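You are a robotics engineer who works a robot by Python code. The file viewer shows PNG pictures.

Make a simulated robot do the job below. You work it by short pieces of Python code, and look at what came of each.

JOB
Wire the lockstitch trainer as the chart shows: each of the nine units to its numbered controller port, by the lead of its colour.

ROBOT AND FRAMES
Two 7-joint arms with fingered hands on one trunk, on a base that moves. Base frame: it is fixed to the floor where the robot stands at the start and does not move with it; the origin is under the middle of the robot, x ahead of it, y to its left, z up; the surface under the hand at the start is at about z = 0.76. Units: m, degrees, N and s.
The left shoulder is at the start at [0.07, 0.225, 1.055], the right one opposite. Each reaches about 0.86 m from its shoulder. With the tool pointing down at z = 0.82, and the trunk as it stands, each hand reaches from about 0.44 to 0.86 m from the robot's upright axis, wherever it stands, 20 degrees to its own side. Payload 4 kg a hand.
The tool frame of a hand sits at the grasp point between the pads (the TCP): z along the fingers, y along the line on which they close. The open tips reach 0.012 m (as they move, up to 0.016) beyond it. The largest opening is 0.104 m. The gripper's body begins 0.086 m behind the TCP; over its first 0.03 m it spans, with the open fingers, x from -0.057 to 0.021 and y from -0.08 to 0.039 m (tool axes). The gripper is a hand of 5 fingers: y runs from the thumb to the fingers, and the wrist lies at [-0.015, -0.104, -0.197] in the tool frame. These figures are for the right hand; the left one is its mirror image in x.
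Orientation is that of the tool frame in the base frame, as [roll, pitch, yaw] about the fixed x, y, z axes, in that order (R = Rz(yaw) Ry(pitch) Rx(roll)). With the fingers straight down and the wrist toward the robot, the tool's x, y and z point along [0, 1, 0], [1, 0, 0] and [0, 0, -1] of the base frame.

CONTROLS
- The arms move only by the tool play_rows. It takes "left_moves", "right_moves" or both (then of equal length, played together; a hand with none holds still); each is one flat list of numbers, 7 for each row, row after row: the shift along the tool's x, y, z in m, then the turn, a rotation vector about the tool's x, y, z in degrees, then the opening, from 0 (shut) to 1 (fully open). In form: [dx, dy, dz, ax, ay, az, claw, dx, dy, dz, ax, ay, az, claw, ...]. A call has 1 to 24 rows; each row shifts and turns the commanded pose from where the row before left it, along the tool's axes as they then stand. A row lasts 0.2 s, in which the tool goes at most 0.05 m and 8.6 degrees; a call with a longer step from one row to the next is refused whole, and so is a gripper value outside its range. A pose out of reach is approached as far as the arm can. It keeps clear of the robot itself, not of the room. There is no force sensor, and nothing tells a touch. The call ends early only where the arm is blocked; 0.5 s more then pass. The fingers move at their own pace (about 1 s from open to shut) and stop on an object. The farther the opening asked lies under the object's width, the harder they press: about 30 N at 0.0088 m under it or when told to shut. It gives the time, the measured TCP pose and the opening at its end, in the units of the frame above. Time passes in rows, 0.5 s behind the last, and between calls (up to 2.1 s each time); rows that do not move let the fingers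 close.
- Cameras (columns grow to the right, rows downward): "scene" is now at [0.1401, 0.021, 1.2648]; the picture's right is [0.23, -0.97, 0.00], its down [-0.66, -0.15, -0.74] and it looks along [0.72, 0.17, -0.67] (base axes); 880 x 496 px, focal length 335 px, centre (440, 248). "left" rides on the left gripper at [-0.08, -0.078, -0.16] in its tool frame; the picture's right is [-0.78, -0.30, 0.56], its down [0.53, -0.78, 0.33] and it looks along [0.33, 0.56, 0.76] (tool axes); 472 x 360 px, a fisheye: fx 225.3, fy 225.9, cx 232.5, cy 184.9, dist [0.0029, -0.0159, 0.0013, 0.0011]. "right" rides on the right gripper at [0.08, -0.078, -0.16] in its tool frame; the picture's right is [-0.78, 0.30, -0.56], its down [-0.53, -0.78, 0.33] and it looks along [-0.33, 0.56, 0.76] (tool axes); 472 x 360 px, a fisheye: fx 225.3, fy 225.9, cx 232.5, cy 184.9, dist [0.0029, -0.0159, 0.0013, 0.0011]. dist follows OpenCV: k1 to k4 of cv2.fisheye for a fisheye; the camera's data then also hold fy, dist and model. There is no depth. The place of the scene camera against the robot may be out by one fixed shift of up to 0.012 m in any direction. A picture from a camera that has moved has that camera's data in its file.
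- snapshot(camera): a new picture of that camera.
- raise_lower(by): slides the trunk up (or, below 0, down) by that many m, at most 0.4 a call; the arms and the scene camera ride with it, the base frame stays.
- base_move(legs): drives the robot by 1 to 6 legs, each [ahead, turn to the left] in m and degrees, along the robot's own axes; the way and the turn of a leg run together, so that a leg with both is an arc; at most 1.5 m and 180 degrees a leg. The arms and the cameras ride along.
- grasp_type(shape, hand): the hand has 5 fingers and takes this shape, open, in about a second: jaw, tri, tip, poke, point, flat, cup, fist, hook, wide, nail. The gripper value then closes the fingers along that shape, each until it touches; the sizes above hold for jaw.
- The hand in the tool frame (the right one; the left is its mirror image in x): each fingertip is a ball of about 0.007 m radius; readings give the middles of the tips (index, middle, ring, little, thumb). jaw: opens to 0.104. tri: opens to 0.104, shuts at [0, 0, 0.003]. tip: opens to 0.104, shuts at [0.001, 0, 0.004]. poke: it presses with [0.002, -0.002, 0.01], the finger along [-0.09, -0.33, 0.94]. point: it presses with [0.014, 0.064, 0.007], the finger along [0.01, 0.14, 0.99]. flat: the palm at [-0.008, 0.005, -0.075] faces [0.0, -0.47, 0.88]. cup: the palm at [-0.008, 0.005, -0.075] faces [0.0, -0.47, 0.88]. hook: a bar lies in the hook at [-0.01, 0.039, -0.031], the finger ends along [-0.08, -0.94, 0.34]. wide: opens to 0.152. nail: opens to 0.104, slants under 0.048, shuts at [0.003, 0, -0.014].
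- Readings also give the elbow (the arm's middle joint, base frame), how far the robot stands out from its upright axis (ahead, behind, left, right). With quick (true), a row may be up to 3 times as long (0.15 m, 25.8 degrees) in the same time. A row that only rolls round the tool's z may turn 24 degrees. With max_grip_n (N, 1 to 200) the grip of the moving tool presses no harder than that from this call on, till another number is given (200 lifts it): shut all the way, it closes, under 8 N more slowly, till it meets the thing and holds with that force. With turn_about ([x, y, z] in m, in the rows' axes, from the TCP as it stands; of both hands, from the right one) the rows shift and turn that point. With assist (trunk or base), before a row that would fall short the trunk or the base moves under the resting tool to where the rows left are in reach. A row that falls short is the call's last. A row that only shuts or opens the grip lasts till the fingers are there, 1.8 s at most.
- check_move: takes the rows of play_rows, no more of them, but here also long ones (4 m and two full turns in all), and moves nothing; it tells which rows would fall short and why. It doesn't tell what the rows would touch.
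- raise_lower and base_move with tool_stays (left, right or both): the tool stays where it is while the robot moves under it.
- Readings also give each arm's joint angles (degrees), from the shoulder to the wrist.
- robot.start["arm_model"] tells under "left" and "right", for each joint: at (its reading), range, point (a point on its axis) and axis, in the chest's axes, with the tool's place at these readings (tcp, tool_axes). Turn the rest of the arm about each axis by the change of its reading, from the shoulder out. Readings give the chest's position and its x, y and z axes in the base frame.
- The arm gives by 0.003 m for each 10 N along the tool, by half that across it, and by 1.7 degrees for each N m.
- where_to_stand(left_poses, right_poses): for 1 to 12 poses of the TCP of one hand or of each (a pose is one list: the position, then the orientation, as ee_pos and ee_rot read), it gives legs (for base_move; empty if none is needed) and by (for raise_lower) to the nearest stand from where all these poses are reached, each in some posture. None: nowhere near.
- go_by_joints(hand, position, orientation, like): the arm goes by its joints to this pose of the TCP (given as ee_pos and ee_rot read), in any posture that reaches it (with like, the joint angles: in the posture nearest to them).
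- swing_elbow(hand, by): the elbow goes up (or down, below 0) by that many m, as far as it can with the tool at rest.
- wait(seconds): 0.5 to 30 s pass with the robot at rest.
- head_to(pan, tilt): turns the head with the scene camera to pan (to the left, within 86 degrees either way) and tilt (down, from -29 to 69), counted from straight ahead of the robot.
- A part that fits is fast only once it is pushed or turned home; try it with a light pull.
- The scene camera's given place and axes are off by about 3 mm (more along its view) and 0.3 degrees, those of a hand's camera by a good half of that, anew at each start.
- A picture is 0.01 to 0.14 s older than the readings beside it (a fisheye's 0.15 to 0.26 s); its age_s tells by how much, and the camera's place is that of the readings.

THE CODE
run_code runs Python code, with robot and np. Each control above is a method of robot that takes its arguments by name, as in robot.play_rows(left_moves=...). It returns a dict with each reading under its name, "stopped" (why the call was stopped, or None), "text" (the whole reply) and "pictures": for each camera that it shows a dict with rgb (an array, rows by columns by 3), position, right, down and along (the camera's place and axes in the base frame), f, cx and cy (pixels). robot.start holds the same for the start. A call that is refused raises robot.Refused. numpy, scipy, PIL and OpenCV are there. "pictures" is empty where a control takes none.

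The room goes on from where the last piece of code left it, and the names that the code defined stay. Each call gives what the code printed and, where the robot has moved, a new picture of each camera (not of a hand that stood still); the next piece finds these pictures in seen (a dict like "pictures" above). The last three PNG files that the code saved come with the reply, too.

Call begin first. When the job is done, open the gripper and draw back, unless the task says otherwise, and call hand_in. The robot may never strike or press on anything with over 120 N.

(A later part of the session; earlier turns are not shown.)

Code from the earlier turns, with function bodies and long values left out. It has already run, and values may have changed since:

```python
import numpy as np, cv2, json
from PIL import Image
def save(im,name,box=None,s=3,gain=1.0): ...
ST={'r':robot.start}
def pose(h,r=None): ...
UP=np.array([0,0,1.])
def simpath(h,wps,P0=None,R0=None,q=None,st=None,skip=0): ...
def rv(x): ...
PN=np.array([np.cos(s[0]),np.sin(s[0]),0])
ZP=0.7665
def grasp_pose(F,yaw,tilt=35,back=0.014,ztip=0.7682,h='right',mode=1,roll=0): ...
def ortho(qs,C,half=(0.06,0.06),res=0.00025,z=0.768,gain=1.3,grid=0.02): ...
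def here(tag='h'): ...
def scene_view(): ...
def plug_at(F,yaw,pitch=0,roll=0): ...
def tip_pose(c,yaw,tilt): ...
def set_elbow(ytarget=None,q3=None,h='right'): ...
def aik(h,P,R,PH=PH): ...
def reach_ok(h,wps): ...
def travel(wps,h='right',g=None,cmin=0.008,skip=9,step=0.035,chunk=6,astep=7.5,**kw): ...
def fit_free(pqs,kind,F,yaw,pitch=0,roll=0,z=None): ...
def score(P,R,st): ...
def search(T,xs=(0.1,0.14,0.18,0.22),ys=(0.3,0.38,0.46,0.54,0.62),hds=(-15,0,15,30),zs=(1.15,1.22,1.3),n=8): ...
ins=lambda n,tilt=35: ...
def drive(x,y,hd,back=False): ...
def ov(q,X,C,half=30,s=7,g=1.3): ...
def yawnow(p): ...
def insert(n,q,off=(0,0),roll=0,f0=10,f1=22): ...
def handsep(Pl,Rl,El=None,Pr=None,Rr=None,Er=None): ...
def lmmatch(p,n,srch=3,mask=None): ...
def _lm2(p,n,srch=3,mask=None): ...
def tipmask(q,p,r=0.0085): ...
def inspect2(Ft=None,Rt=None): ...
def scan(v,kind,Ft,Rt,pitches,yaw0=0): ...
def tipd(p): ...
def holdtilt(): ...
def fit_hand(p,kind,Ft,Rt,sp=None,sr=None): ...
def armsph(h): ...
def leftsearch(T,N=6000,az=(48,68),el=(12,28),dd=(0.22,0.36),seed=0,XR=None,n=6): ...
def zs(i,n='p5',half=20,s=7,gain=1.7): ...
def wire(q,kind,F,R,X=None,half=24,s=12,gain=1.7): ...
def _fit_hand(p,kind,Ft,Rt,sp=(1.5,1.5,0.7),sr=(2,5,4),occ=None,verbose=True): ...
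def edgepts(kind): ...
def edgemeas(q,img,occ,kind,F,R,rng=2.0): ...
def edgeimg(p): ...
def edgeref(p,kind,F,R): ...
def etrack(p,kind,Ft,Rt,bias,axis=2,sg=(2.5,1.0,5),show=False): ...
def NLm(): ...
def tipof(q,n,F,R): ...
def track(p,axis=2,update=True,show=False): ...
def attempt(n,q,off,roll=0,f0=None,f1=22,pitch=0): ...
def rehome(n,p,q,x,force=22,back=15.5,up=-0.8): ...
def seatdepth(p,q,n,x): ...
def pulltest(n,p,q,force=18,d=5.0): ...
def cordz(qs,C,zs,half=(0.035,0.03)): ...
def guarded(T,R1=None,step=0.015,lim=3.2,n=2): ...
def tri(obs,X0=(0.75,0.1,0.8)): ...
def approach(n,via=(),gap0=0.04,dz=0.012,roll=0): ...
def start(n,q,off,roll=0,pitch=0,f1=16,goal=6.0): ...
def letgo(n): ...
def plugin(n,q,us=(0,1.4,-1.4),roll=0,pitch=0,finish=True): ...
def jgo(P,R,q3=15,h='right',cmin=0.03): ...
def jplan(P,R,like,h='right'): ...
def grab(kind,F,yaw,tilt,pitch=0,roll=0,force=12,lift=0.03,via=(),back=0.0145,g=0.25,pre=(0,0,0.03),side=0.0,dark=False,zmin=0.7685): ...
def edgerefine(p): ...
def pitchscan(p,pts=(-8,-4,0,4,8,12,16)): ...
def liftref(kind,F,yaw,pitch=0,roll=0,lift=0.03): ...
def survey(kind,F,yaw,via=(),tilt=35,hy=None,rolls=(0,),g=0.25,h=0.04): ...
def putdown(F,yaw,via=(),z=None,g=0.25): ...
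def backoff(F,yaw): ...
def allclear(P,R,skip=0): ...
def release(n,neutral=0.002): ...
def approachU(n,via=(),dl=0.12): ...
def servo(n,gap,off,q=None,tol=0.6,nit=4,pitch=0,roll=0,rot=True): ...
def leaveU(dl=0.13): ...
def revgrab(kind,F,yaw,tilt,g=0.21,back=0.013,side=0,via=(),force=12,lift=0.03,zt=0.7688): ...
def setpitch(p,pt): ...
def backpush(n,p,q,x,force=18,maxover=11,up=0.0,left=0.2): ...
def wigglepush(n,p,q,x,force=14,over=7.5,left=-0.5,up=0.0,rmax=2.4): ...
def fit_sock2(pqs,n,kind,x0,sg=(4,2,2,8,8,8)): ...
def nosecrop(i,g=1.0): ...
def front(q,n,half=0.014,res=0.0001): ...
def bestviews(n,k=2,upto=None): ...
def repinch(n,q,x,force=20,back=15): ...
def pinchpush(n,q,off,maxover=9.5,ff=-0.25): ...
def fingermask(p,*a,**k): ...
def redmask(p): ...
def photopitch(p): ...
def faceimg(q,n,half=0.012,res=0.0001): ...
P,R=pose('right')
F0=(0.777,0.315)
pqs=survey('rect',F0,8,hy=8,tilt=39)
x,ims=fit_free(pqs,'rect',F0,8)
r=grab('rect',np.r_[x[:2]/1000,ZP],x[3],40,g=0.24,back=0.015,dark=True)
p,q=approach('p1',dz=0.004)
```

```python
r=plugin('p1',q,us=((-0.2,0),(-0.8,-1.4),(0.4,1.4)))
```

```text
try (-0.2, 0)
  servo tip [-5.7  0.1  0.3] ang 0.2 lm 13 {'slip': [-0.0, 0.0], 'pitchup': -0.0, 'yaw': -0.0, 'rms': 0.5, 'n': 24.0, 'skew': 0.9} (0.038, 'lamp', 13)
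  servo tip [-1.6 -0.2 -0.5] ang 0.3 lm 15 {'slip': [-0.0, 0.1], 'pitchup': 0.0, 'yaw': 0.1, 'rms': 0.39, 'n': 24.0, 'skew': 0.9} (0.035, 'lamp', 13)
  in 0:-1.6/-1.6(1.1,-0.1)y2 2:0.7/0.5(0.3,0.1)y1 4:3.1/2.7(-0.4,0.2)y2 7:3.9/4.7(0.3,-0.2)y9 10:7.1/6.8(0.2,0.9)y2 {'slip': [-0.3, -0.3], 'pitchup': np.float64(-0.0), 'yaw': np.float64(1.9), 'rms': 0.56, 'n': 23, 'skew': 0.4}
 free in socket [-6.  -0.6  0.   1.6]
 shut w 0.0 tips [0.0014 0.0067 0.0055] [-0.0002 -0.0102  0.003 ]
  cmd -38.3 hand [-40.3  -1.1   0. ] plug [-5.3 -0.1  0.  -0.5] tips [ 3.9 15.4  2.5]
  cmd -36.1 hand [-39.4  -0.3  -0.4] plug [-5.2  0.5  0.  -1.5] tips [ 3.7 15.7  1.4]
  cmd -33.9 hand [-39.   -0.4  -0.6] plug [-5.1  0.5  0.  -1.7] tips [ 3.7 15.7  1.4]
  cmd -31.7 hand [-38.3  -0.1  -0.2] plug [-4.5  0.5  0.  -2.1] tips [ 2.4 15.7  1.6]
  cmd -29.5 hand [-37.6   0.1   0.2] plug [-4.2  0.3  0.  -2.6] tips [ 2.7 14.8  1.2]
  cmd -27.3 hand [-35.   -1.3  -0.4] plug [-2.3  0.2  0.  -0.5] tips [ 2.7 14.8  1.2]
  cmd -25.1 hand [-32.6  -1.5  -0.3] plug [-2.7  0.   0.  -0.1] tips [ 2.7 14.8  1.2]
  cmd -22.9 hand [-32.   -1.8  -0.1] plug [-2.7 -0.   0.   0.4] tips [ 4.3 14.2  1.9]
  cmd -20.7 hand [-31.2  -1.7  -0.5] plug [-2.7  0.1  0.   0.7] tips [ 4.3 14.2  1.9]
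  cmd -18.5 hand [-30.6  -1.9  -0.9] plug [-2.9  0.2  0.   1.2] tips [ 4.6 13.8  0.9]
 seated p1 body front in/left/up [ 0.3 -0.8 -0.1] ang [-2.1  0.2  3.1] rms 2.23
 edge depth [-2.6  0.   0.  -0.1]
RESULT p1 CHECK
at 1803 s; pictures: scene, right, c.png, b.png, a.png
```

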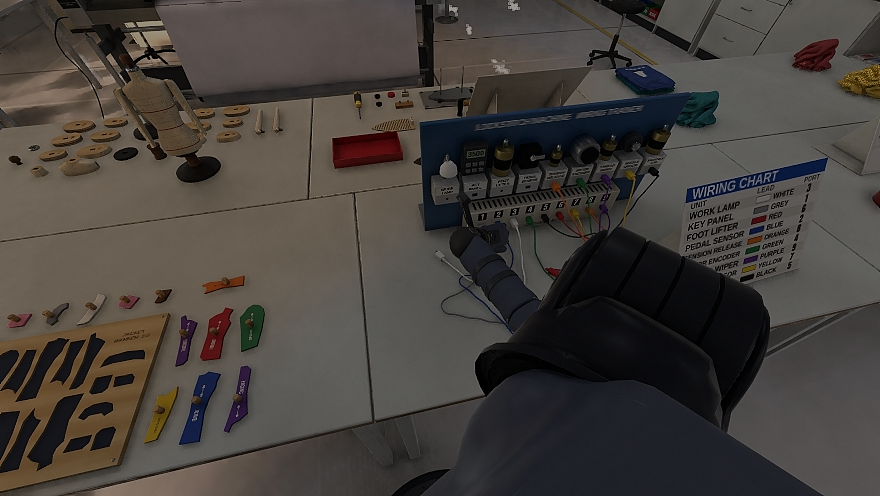

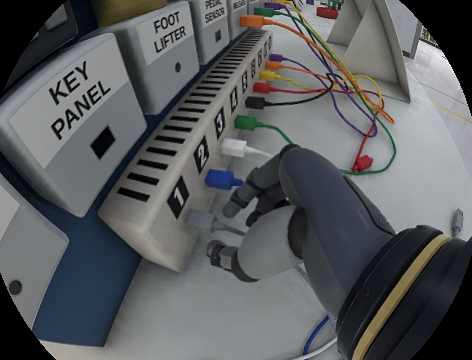

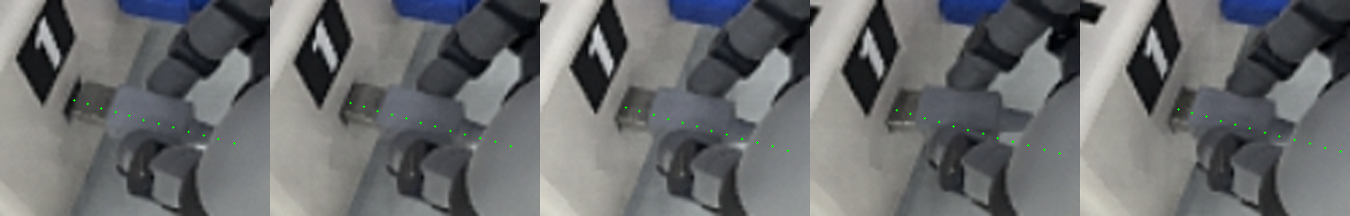

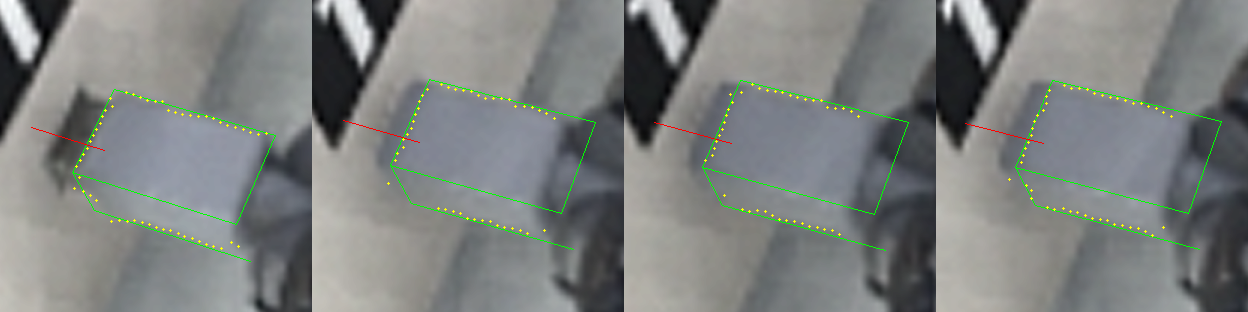

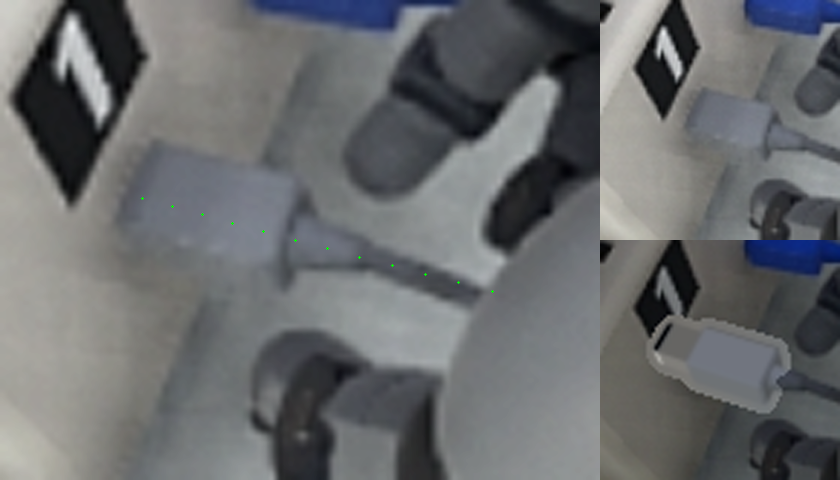

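```python
p,q,x=r; print(pulltest('p1',p,q))
```

```text
shut w 0.0112 tips [0.0031 0.011  0.0039] [-0.0002 -0.0138  0.0019]
 pull: before 0.3 under pull 0.4, hand -18.5 (cmd -20.8)
 seated p1 body front in/left/up [ 0.4  0.2 -0.2] ang [ 2.3 -0.3  1.4] rms 2.16
True
at 1816 s; pictures: scene, right, a.png
```

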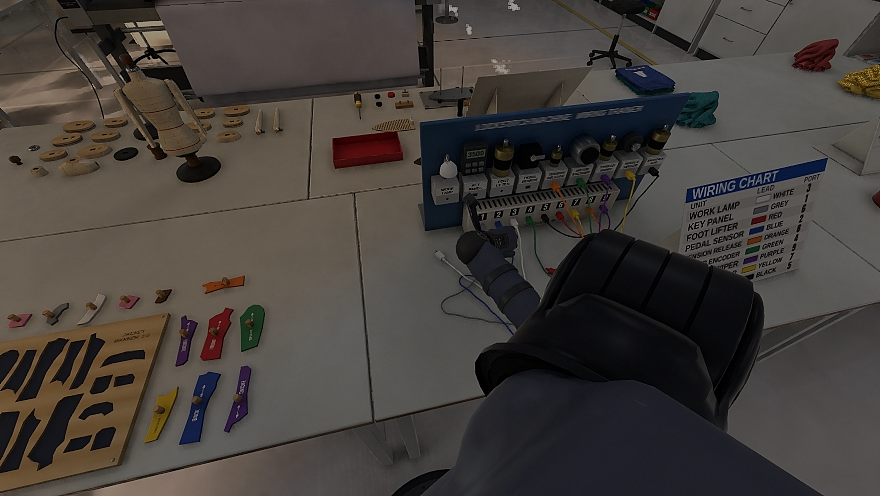

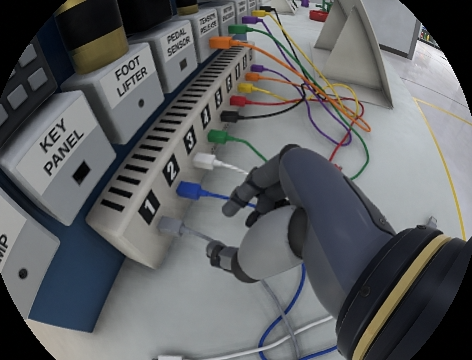

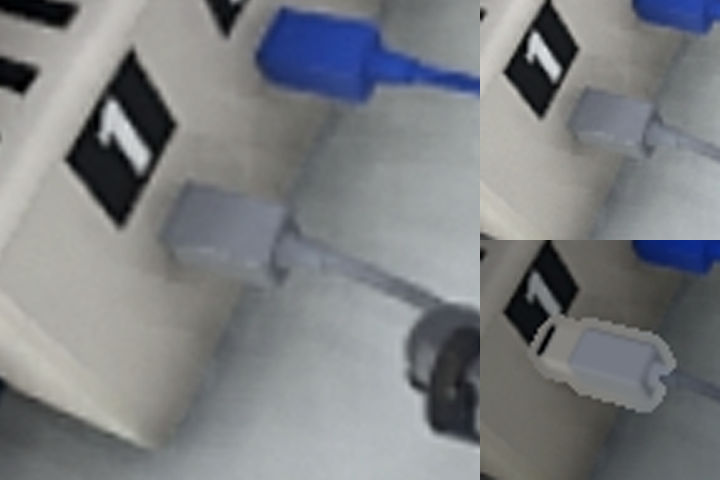

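```python
P,R=pose('right')
travel([(P+UP*0.025-PN*0.04,R),tip_pose((0.66,0.24,0.90),10,35)]); p1,q1=here('o1')
travel([tip_pose((0.58,0.10,0.90),20,30)]); p2,q2=here('o2')
travel([tip_pose((0.54,0.03,0.87),45,32)]); p3,q3=here('o3')
Image.fromarray(np.hstack([p1['rgb'],p2['rgb'],p3['rgb']])).save('a.png')
save(p3['rgb'],'b.png',(90,0,400,260),4,1.2); save(p1['rgb'],'c.png',(100,20,400,240),4,1.2)
```

```text
travel err [-0.3  1.8  0.8] q [-33, 17, 32, 121, -16, -79, 119] clear (0.164, 'table', 9)
 travel err [ 0.1 -1.9 -0.6] q [-59, 12, 52, 117, 10, -50, 102] clear (0.169, 'table', 9)
 travel err [ 1.4  0.6 -0.3] q [-67, 13, 56, 94, 79, -20, 25] clear (0.115, 'chart', 9)
at 1822 s; pictures: scene, right, a.png, b.png, c.png
```

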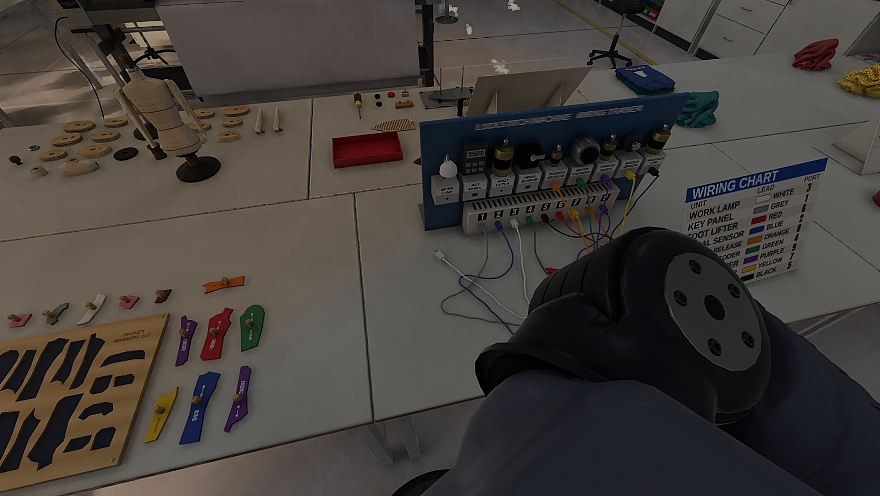

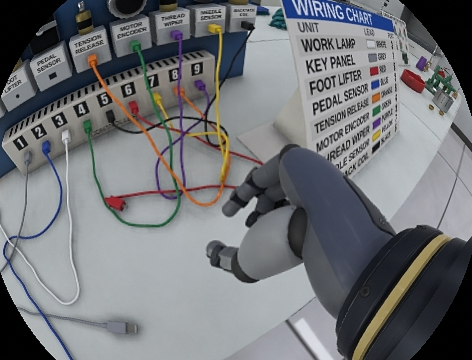

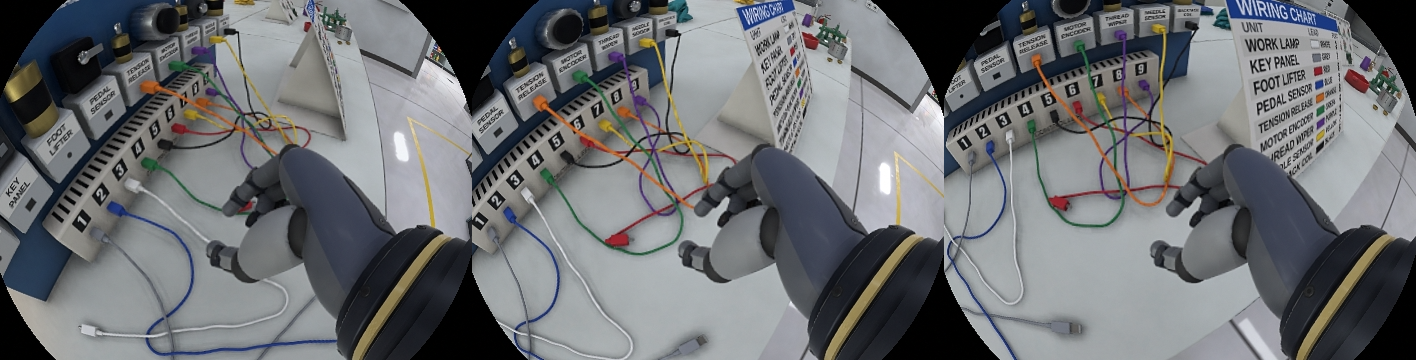

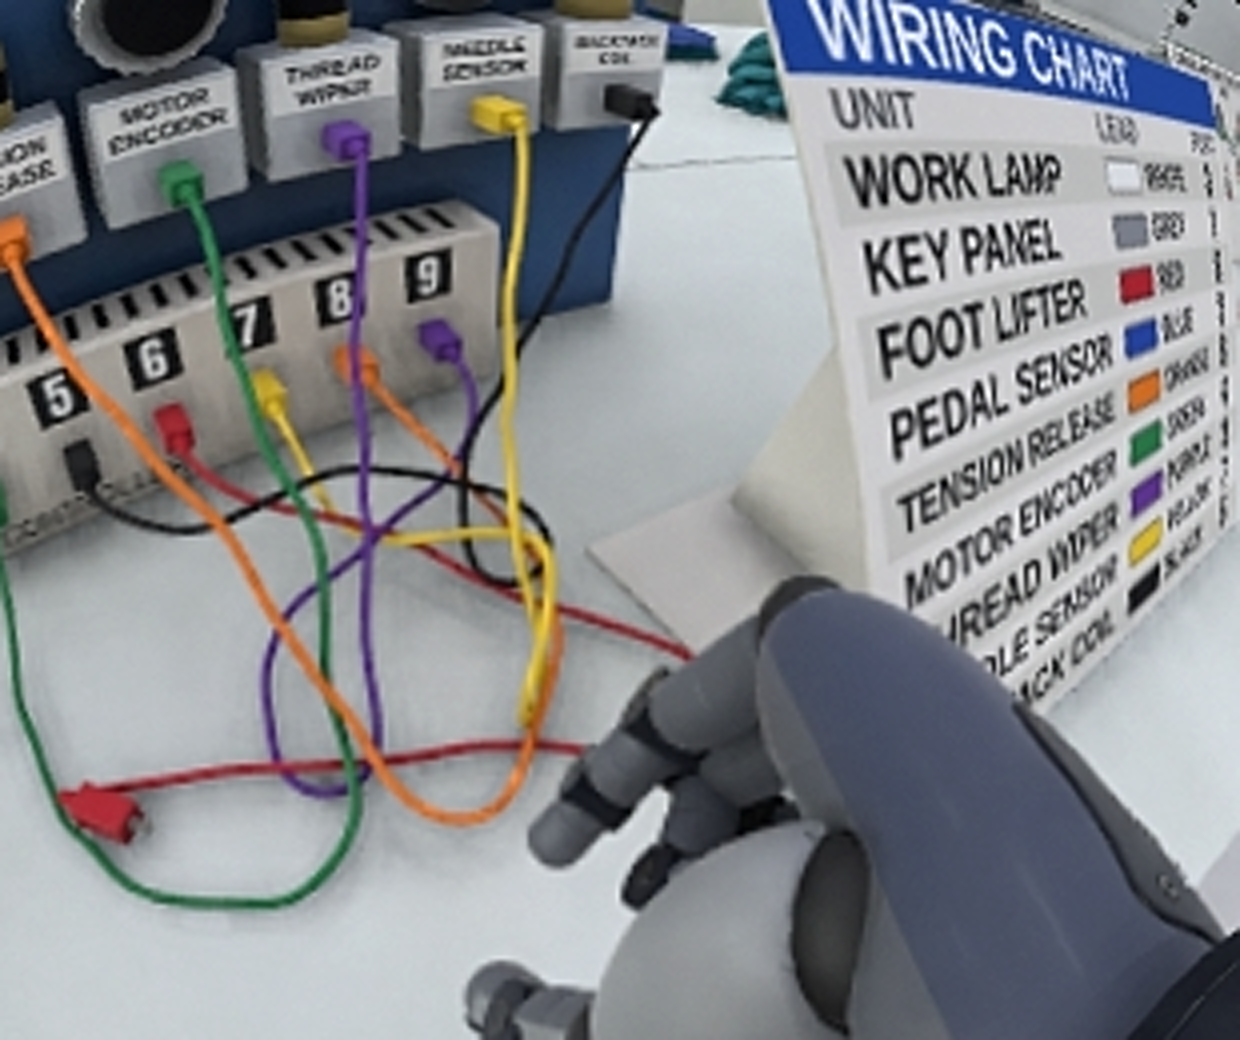

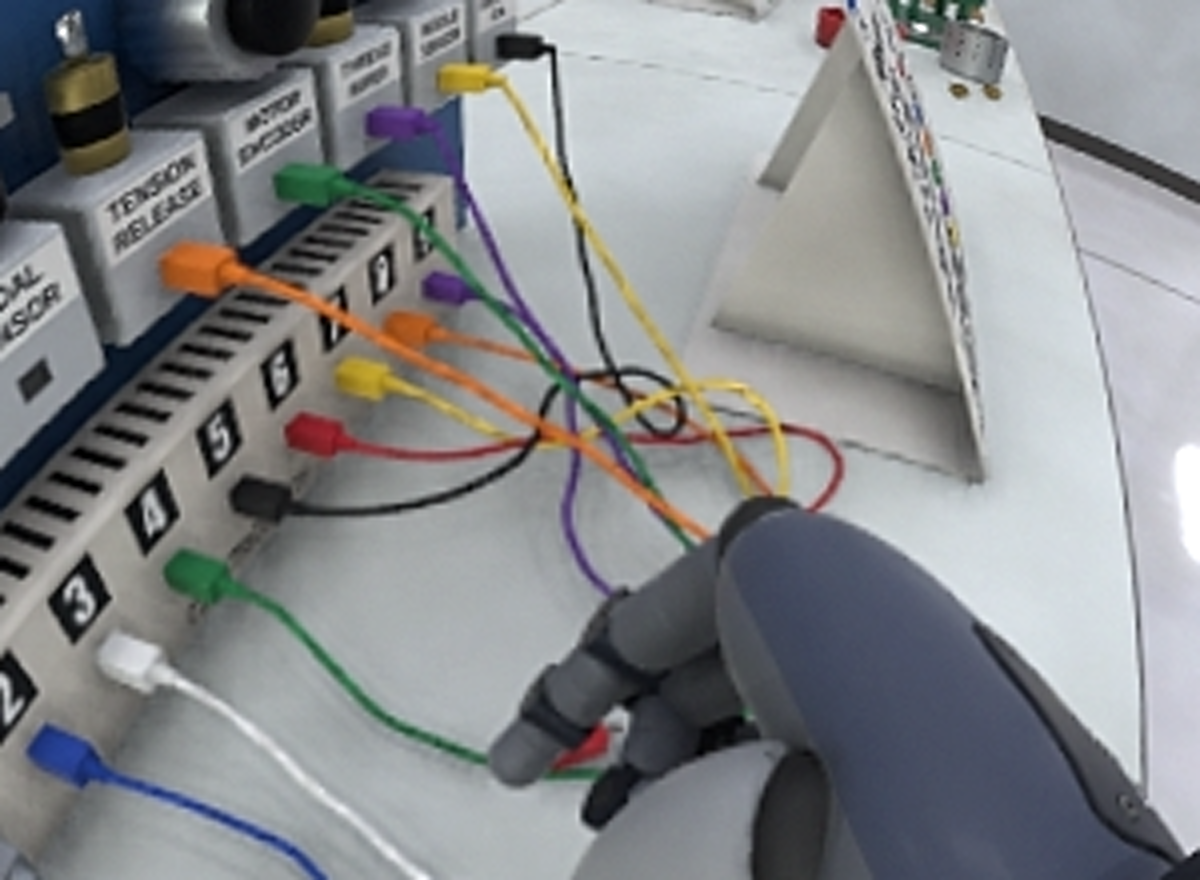

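```python
travel([tip_pose((0.60,0.13,0.87),40,25),tip_pose((0.635,0.155,0.825),40,20)],g=0.22); p1,q1=here('s1')
travel([tip_pose((0.63,0.115,0.815),45,20)]); p2,q2=here('s2')
pqs=[(p1,q1),(p2,q2)]
Image.fromarray(np.hstack([ortho([qq],(0.68,0.135),(0.055,0.055),0.0002) for qq in (q1,q2)])).save('b.png')
Image.fromarray(np.hstack([p1['rgb'],p2['rgb']])).save('a.png')
```

```text
travel err [-0.7  1.  -0.7] q [-34, 10, 53, 104, 15, -51, 59] clear (0.106, 'table', 9)
 travel err [-1.5 -1.4  2.8] q [-41, 14, 54, 97, 26, -42, 52] clear (0.1, 'table', 9)
at 1825 s; pictures: scene, right, b.png, a.png
```

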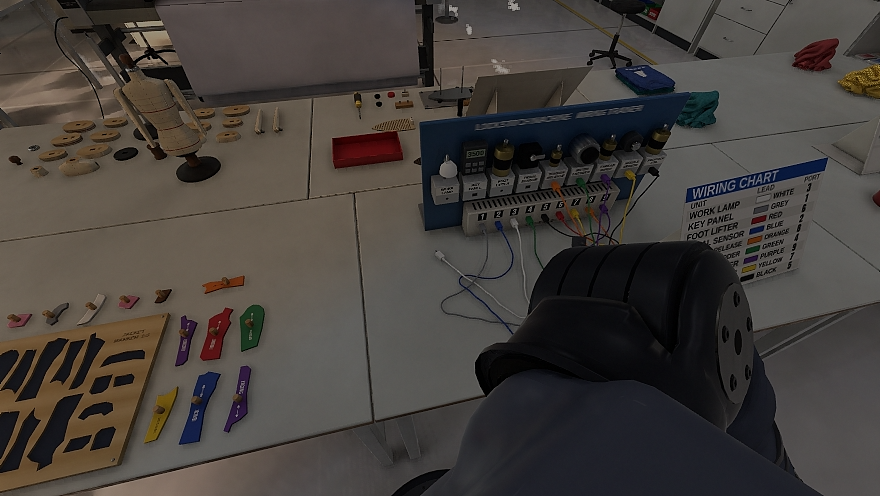

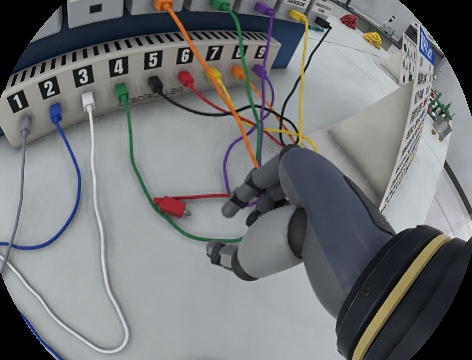

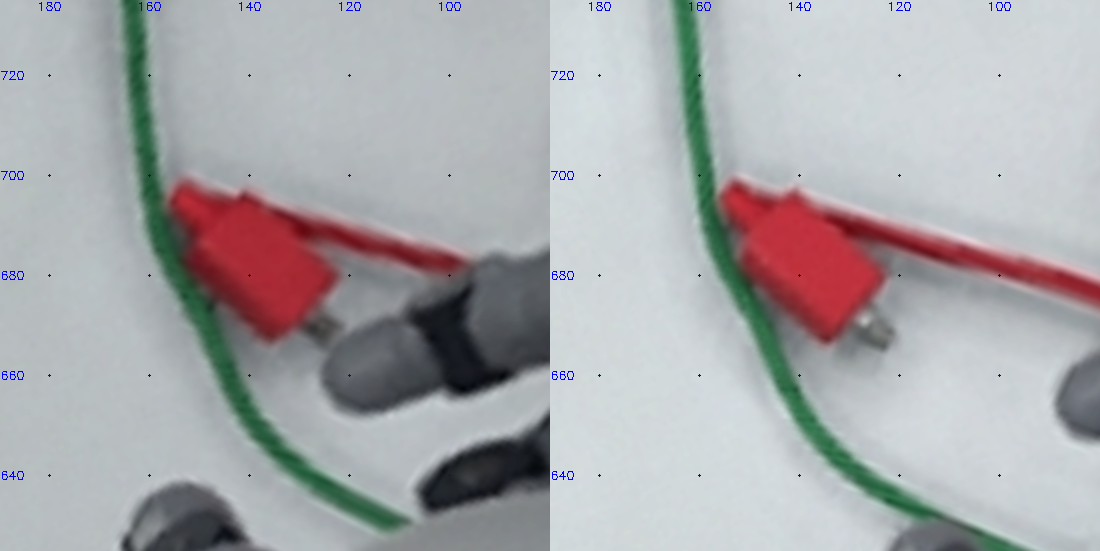

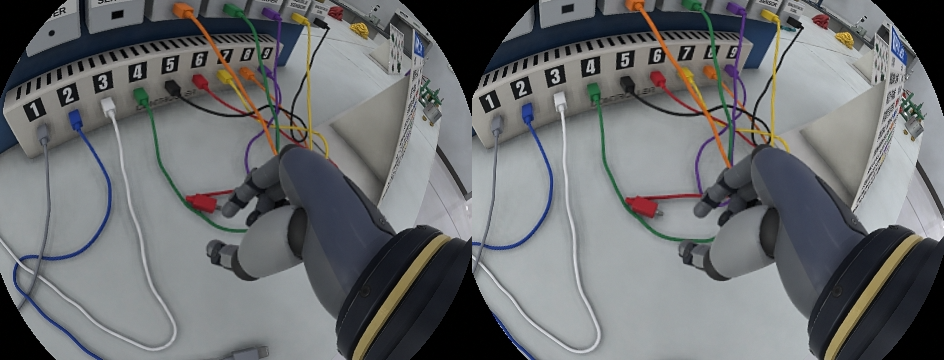

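```python
x,ims=fit_free(pqs,'round',(0.672,0.129),-135); Image.fromarray(np.hstack(ims)).save('b.png')
x2,ims=fit_free(pqs,'side',(0.672,0.129),-135,z=0.7675)
p,q=revgrab('round',np.r_[x[:2]/1000,ZP],x[3],-16,g=0.21,back=0.010,zt=0.7693)
```

```text
free fit [ 673.5  127.8  766.  -131.6    2.9    0.8] sd [0.2 0.2 0.6 0.4 0.9 1. ] rms 2.44
 free fit [ 672.6  128.1  768.5 -132.9   -0.5   -0. ] sd [0.3 0.2 0.6 0.4 0.8 0.8] rms 2.57
 travel err [0.7 1.2 0.1] q [-32, 21, 48, 88, 20, -44, 52] clear (0.074, 'table', 9)
 off [ 0.5 -0.3  1. ]
 shut w 0.006 tips [0.0019 0.01   0.0051] [-0.0002 -0.0146  0.0031]
at 1833 s; pictures: scene, right, b.png, a.png
```

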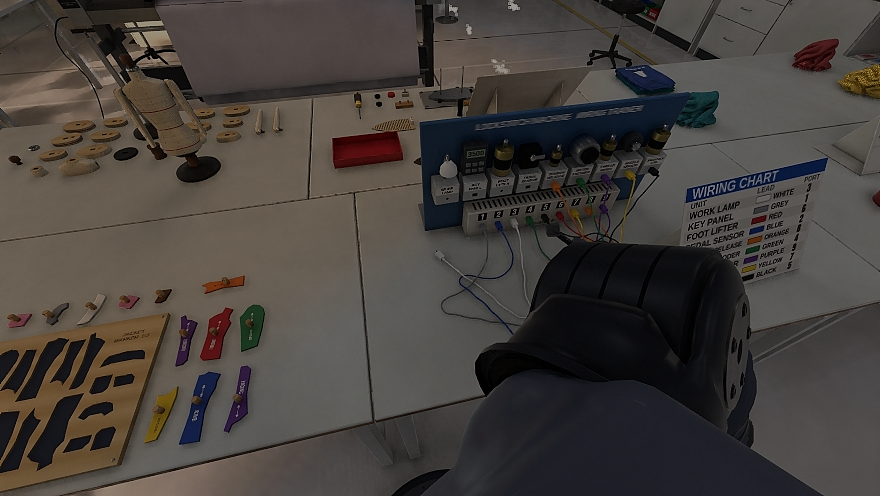

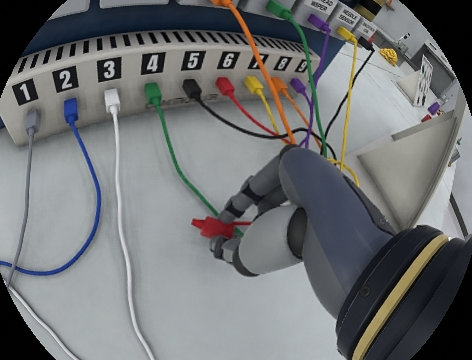

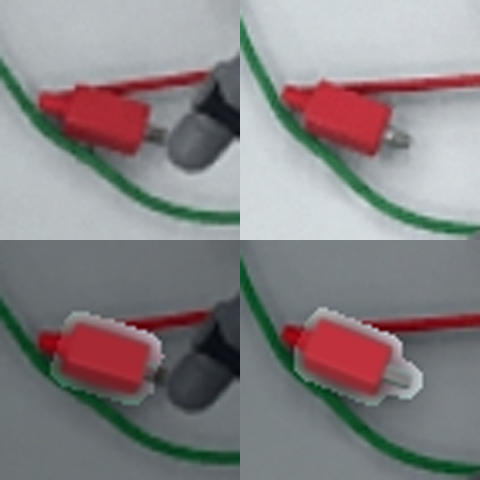

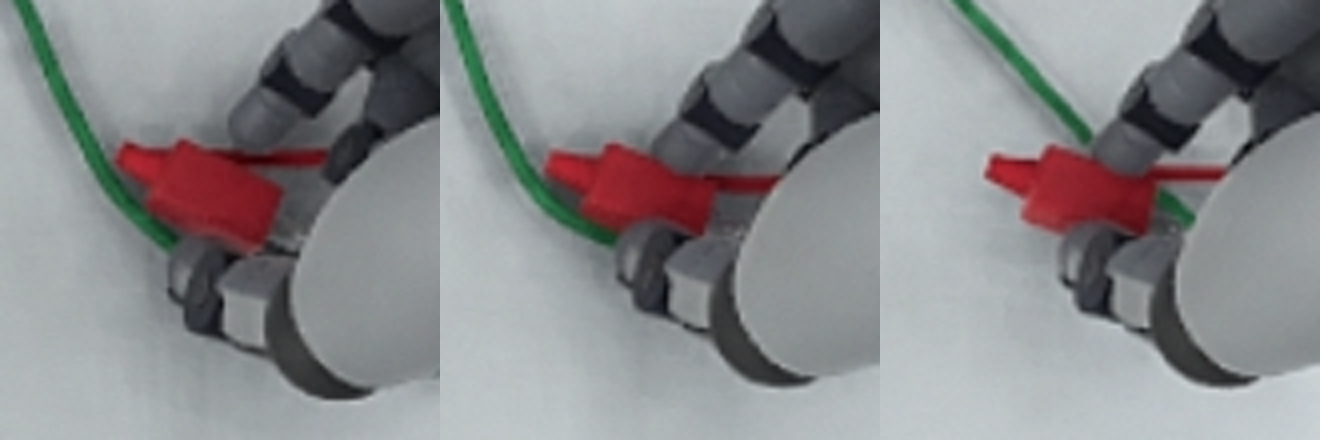

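```python
w=[plug_at((0.65,0.165,0.81),215),plug_at((0.62,0.19,0.81),175),plug_at((0.59,0.195,0.80),135)]
print(simpath('right',w+[plug_at((0.585,0.192,0.767),135)],skip=9))
travel(w,step=0.02,chunk=5); p,q=here('c'); print(ST['r']['right_elbow'])
save(p['rgb'],'a.png',None,2.2,1.15)
```

```text
{'ok': np.True_, 'margin': 16, 'jump': 10, 'clear': (0.057, 'table', 9), 'q': array([  6.,  -0.,  60.,  87., -45., -95., 120.])}
 travel err [-0.4  0.8  1.3] q [-4, 9, 45, 92, -29, -110, 129] clear (0.092, 'table', 9)
[0.3112, 0.3262, 0.9809]
at 1837 s; pictures: scene, right, a.png
```

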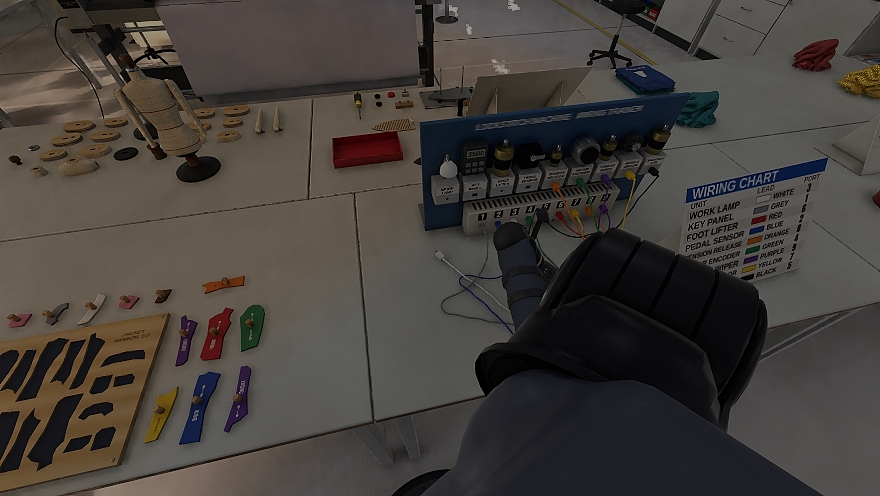

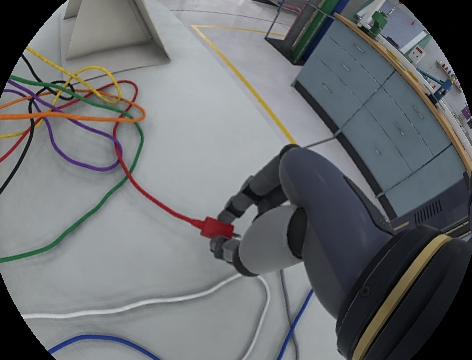

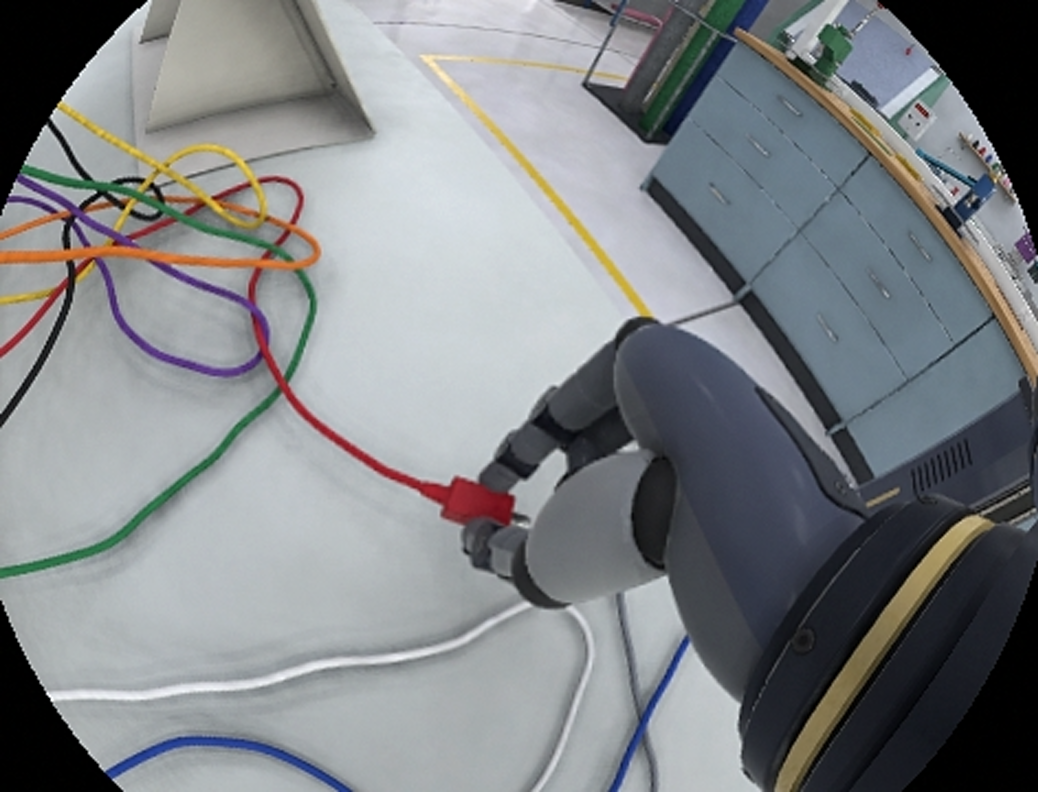

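```python
r=putdown((0.588,0.19),135,g=0.22)
P,R=pose('right')
travel([(P+UP*0.04,R),tip_pose((0.50,0.22,0.85),0,20)],chunk=5); p1,q1=here('o1')
print(ST['r']['right_elbow'])
Image.fromarray(p1['rgb']).save('a.png')
for hy in (11,):
    P,R=grasp_pose(np.array([0.428,0.266,ZP]),191,-16,mode=-1); print(simpath('right',[(P+UP*0.04,R),(P,R)],skip=9),reach_ok('right',[(P+UP*0.04,R),(P,R)]))
```

```text
travel err [ 1.2 -2.  -1.4] q [-5, 9, 46, 88, -28, -104, 132] clear (0.063, 'table', 9)
 travel err [-1.6  0.5  0.7] q [-45, 1, 29, 129, -21, -87, 120] clear (0.133, 'table', 9)
[0.1242, 0.2192, 1.0608]
{'ok': np.True_, 'margin': 15, 'jump': 5, 'clear': (0.056, 'table', 9), 'q': array([-49.,  -3.,  15., 119., -32., -73., 124.])} (True, 'every row is in reach\nright ')
at 1847 s; pictures: scene, right, b.png, a.png
```

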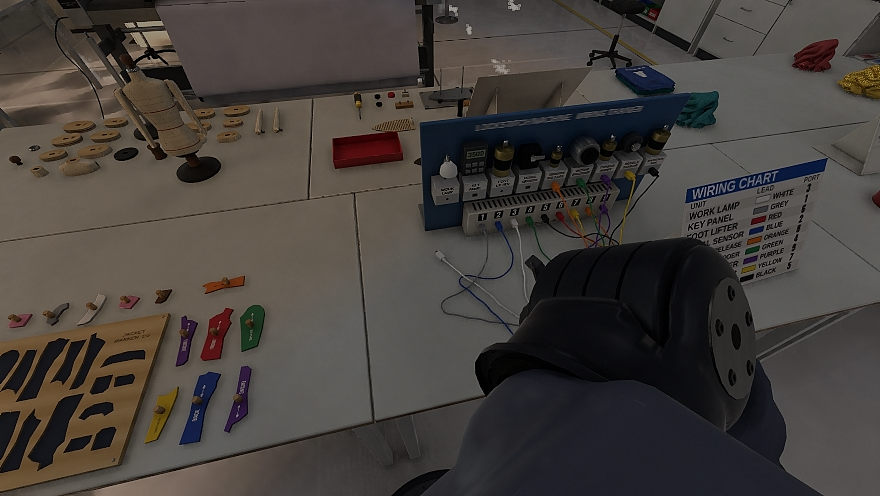

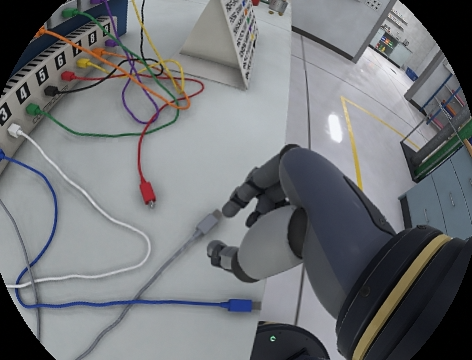

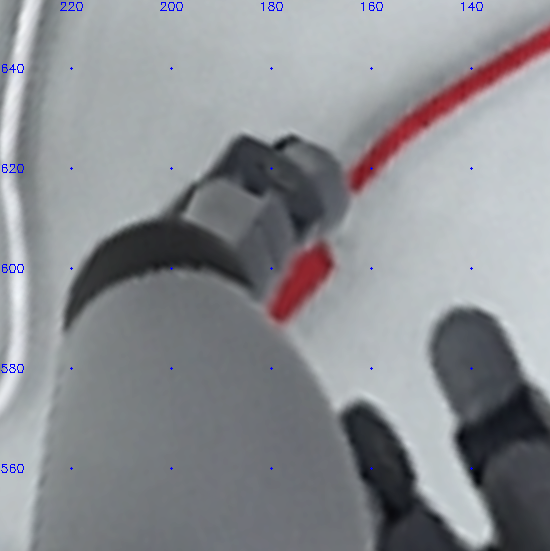

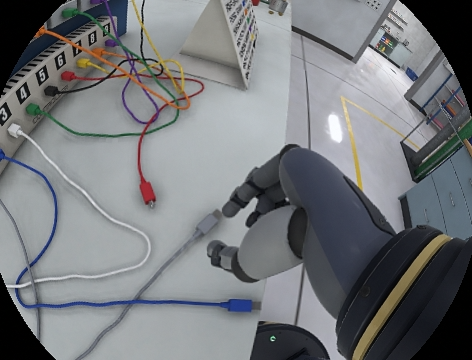

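```python
G=lambda F,y,z: (lambda PR:(PR[0]+UP*(z-ZP),PR[1]))(grasp_pose(np.r_[F,ZP],y,-16,mode=-1))
for hd in (315,330,345):
    w=[G((0.428,0.266),191,0.80),G((0.50,0.22),240,0.84),G((0.60,0.20),290,0.83),G((0.665,0.195),hd,0.80),G((0.665,0.195),hd,ZP)]
    print(hd,simpath('right',w,skip=9),reach_ok('right',w))
travel([tip_pose((0.42,0.30,0.82),11,16)],g=0.22); p1,q1=here('s1')
travel([tip_pose((0.41,0.255,0.805),11,16)]); p2,q2=here('s2'); pqs=[(p1,q1),(p2,q2)]; print(q1.get('n'),q2.get('n'))
Image.fromarray(np.hstack([ortho([qq],(0.44,0.268),(0.055,0.055),0.0002) for qq in (q1,q2)])).save('b.png')
x,ims=fit_free(pqs,'rect',(0.428,0.266),191); Image.fromarray(np.hstack(ims)).save('a.png')
```

```text
315 {'ok': np.True_, 'margin': 5, 'jump': 19, 'clear': (0.055, 'table', 9), 'q': array([-28.,  43.,  34.,  57., 100., -62., -69.])} (True, 'every row is in reach\nright ')
330 {'ok': np.True_, 'margin': 5, 'jump': 19, 'clear': (0.055, 'table', 9), 'q': array([-22.,  49.,  26.,  47., 105., -71., -84.])} (True, 'every row is in reach\nright ')
345 {'ok': np.True_, 'margin': 5, 'jump': 19, 'clear': (0.055, 'table', 9), 'q': array([-12.,  52.,  16.,  35., 103., -81., -98.])} (True, 'every row is in reach\nright ')
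 travel err [0.3 0.8 0.1] q [-54, 13, 0, 131, -29, -92, 139] clear (0.111, 'table', 9)
 travel err [0.8 0.1 0.5] q [-61, 15, 4, 128, -26, -83, 143] clear (0.102, 'table', 9)
0 0
 free fit [427.7 267.  768.9 194.7  -1.4   6.1] sd [0.1 0.2 0.5 0.4 0.8 1. ] rms 1.19
at 1851 s; pictures: scene, right, b.png, a.png
```

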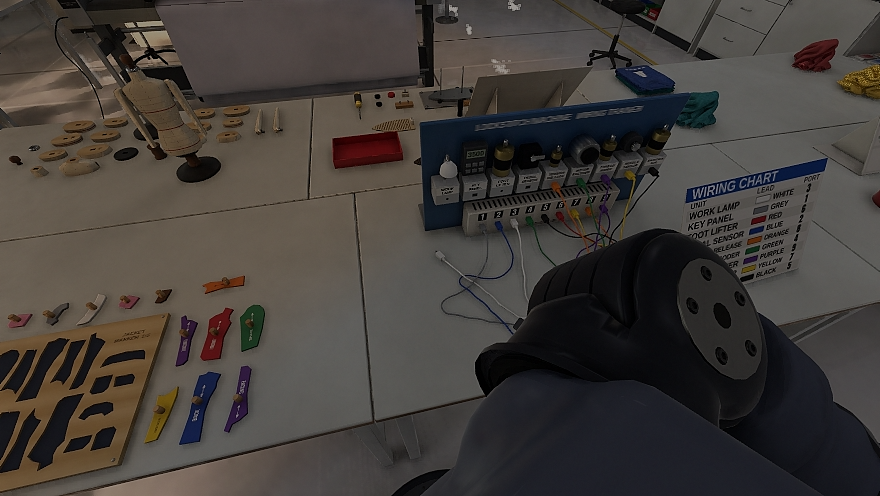

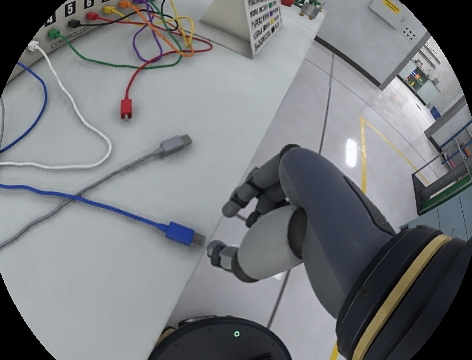

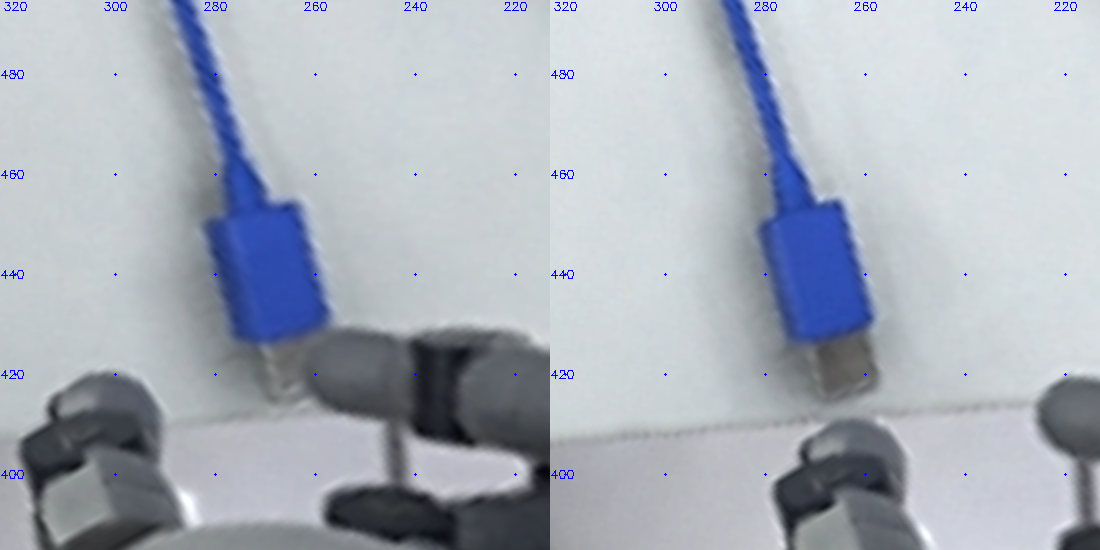

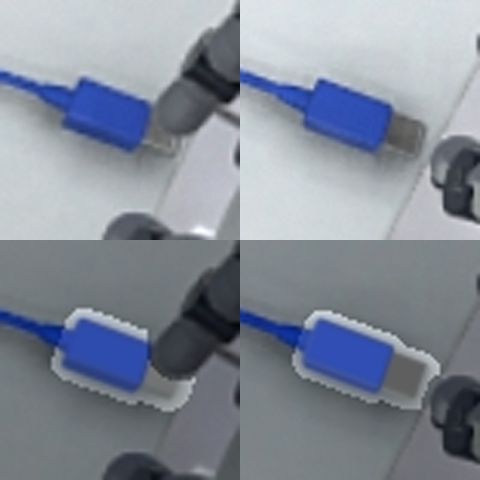

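```python
p,q=revgrab('rect',np.array([0.4277,0.2668,ZP]),194,-16,g=0.23,back=0.014,zt=0.7695)
```

```text
travel err [-0.9 -1.  -1.3] q [-55, 17, 4, 123, -26, -82, 140] clear (0.074, 'table', 9)
 off [ 0.4  0.2 -0.2]
 shut w 0.0117 tips [0.0007 0.0112 0.0036] [-0.0001 -0.0128  0.0016]
at 1859 s; pictures: scene, right, a.png
```

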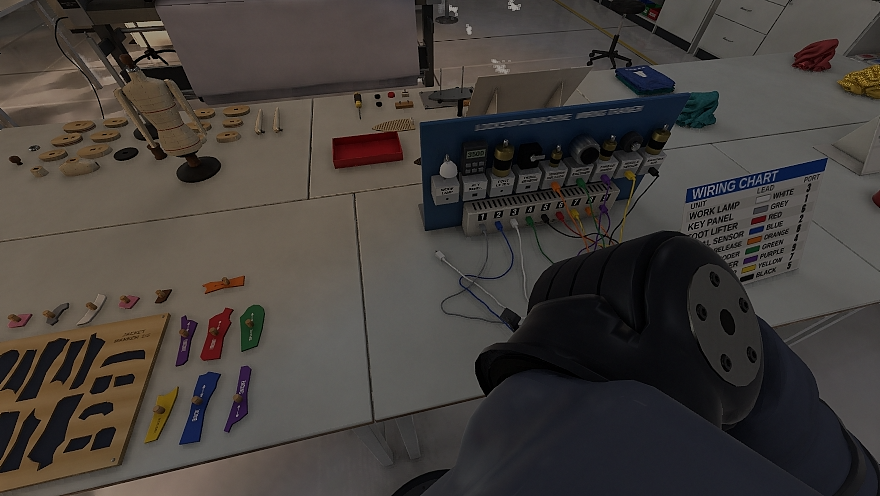

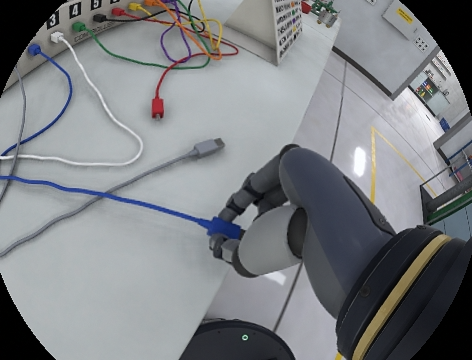

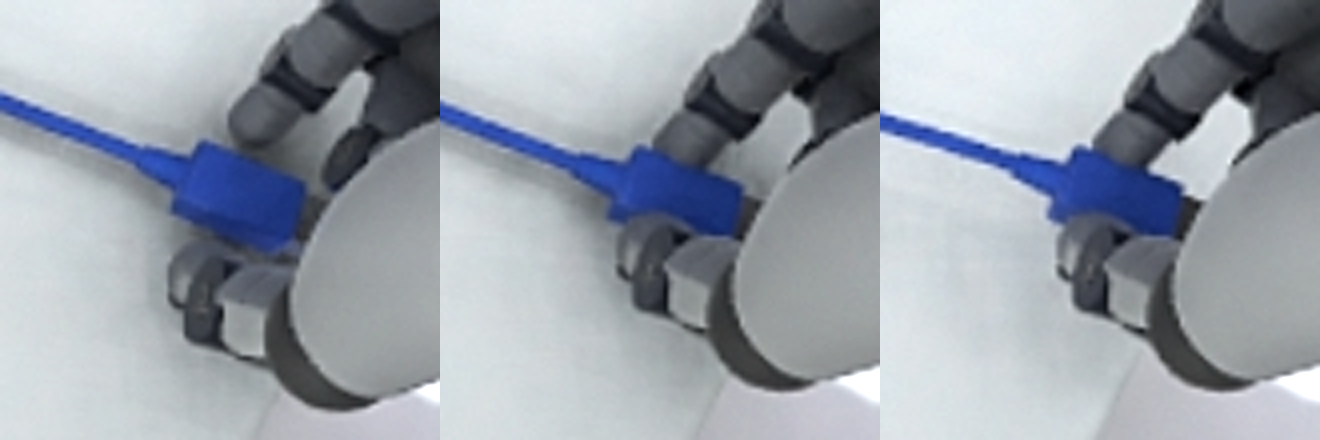

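```python
w=[plug_at((0.475,0.225,0.85),225),plug_at((0.56,0.19,0.86),275),plug_at((0.65,0.19,0.83),320),plug_at((0.685,0.19,0.805),338)]
print(simpath('right',w,skip=9))
travel(w,step=0.025,chunk=5); p,q=here('c'); print(ST['r']['right_elbow'])
save(p['rgb'],'a.png',None,2.2,1.15); qs=scene_view(); save(qs['rgb'],'b.png',(400,160,640,360),4,1.5)
```

```text
{'ok': np.False_, 'margin': -10, 'jump': 60, 'clear': (0.094, 'table', 9), 'q': array([-18.,  53.,  26.,  44., 101., -80., -87.])}
 travel err [3.1 1.6 0.8] q [-18, 53, 27, 44, 100, -81, -86] clear (0.095, 'table', 9)
[0.4259, 0.1549, 1.1161]
 loc sc n 19 shift [-0.1 -0.2 -0.4] [ 0.01 -0.02  0.  ] sd [1.64 1.44 1.57] res 0.05
at 1867 s; pictures: scene, right, a.png, b.png
```

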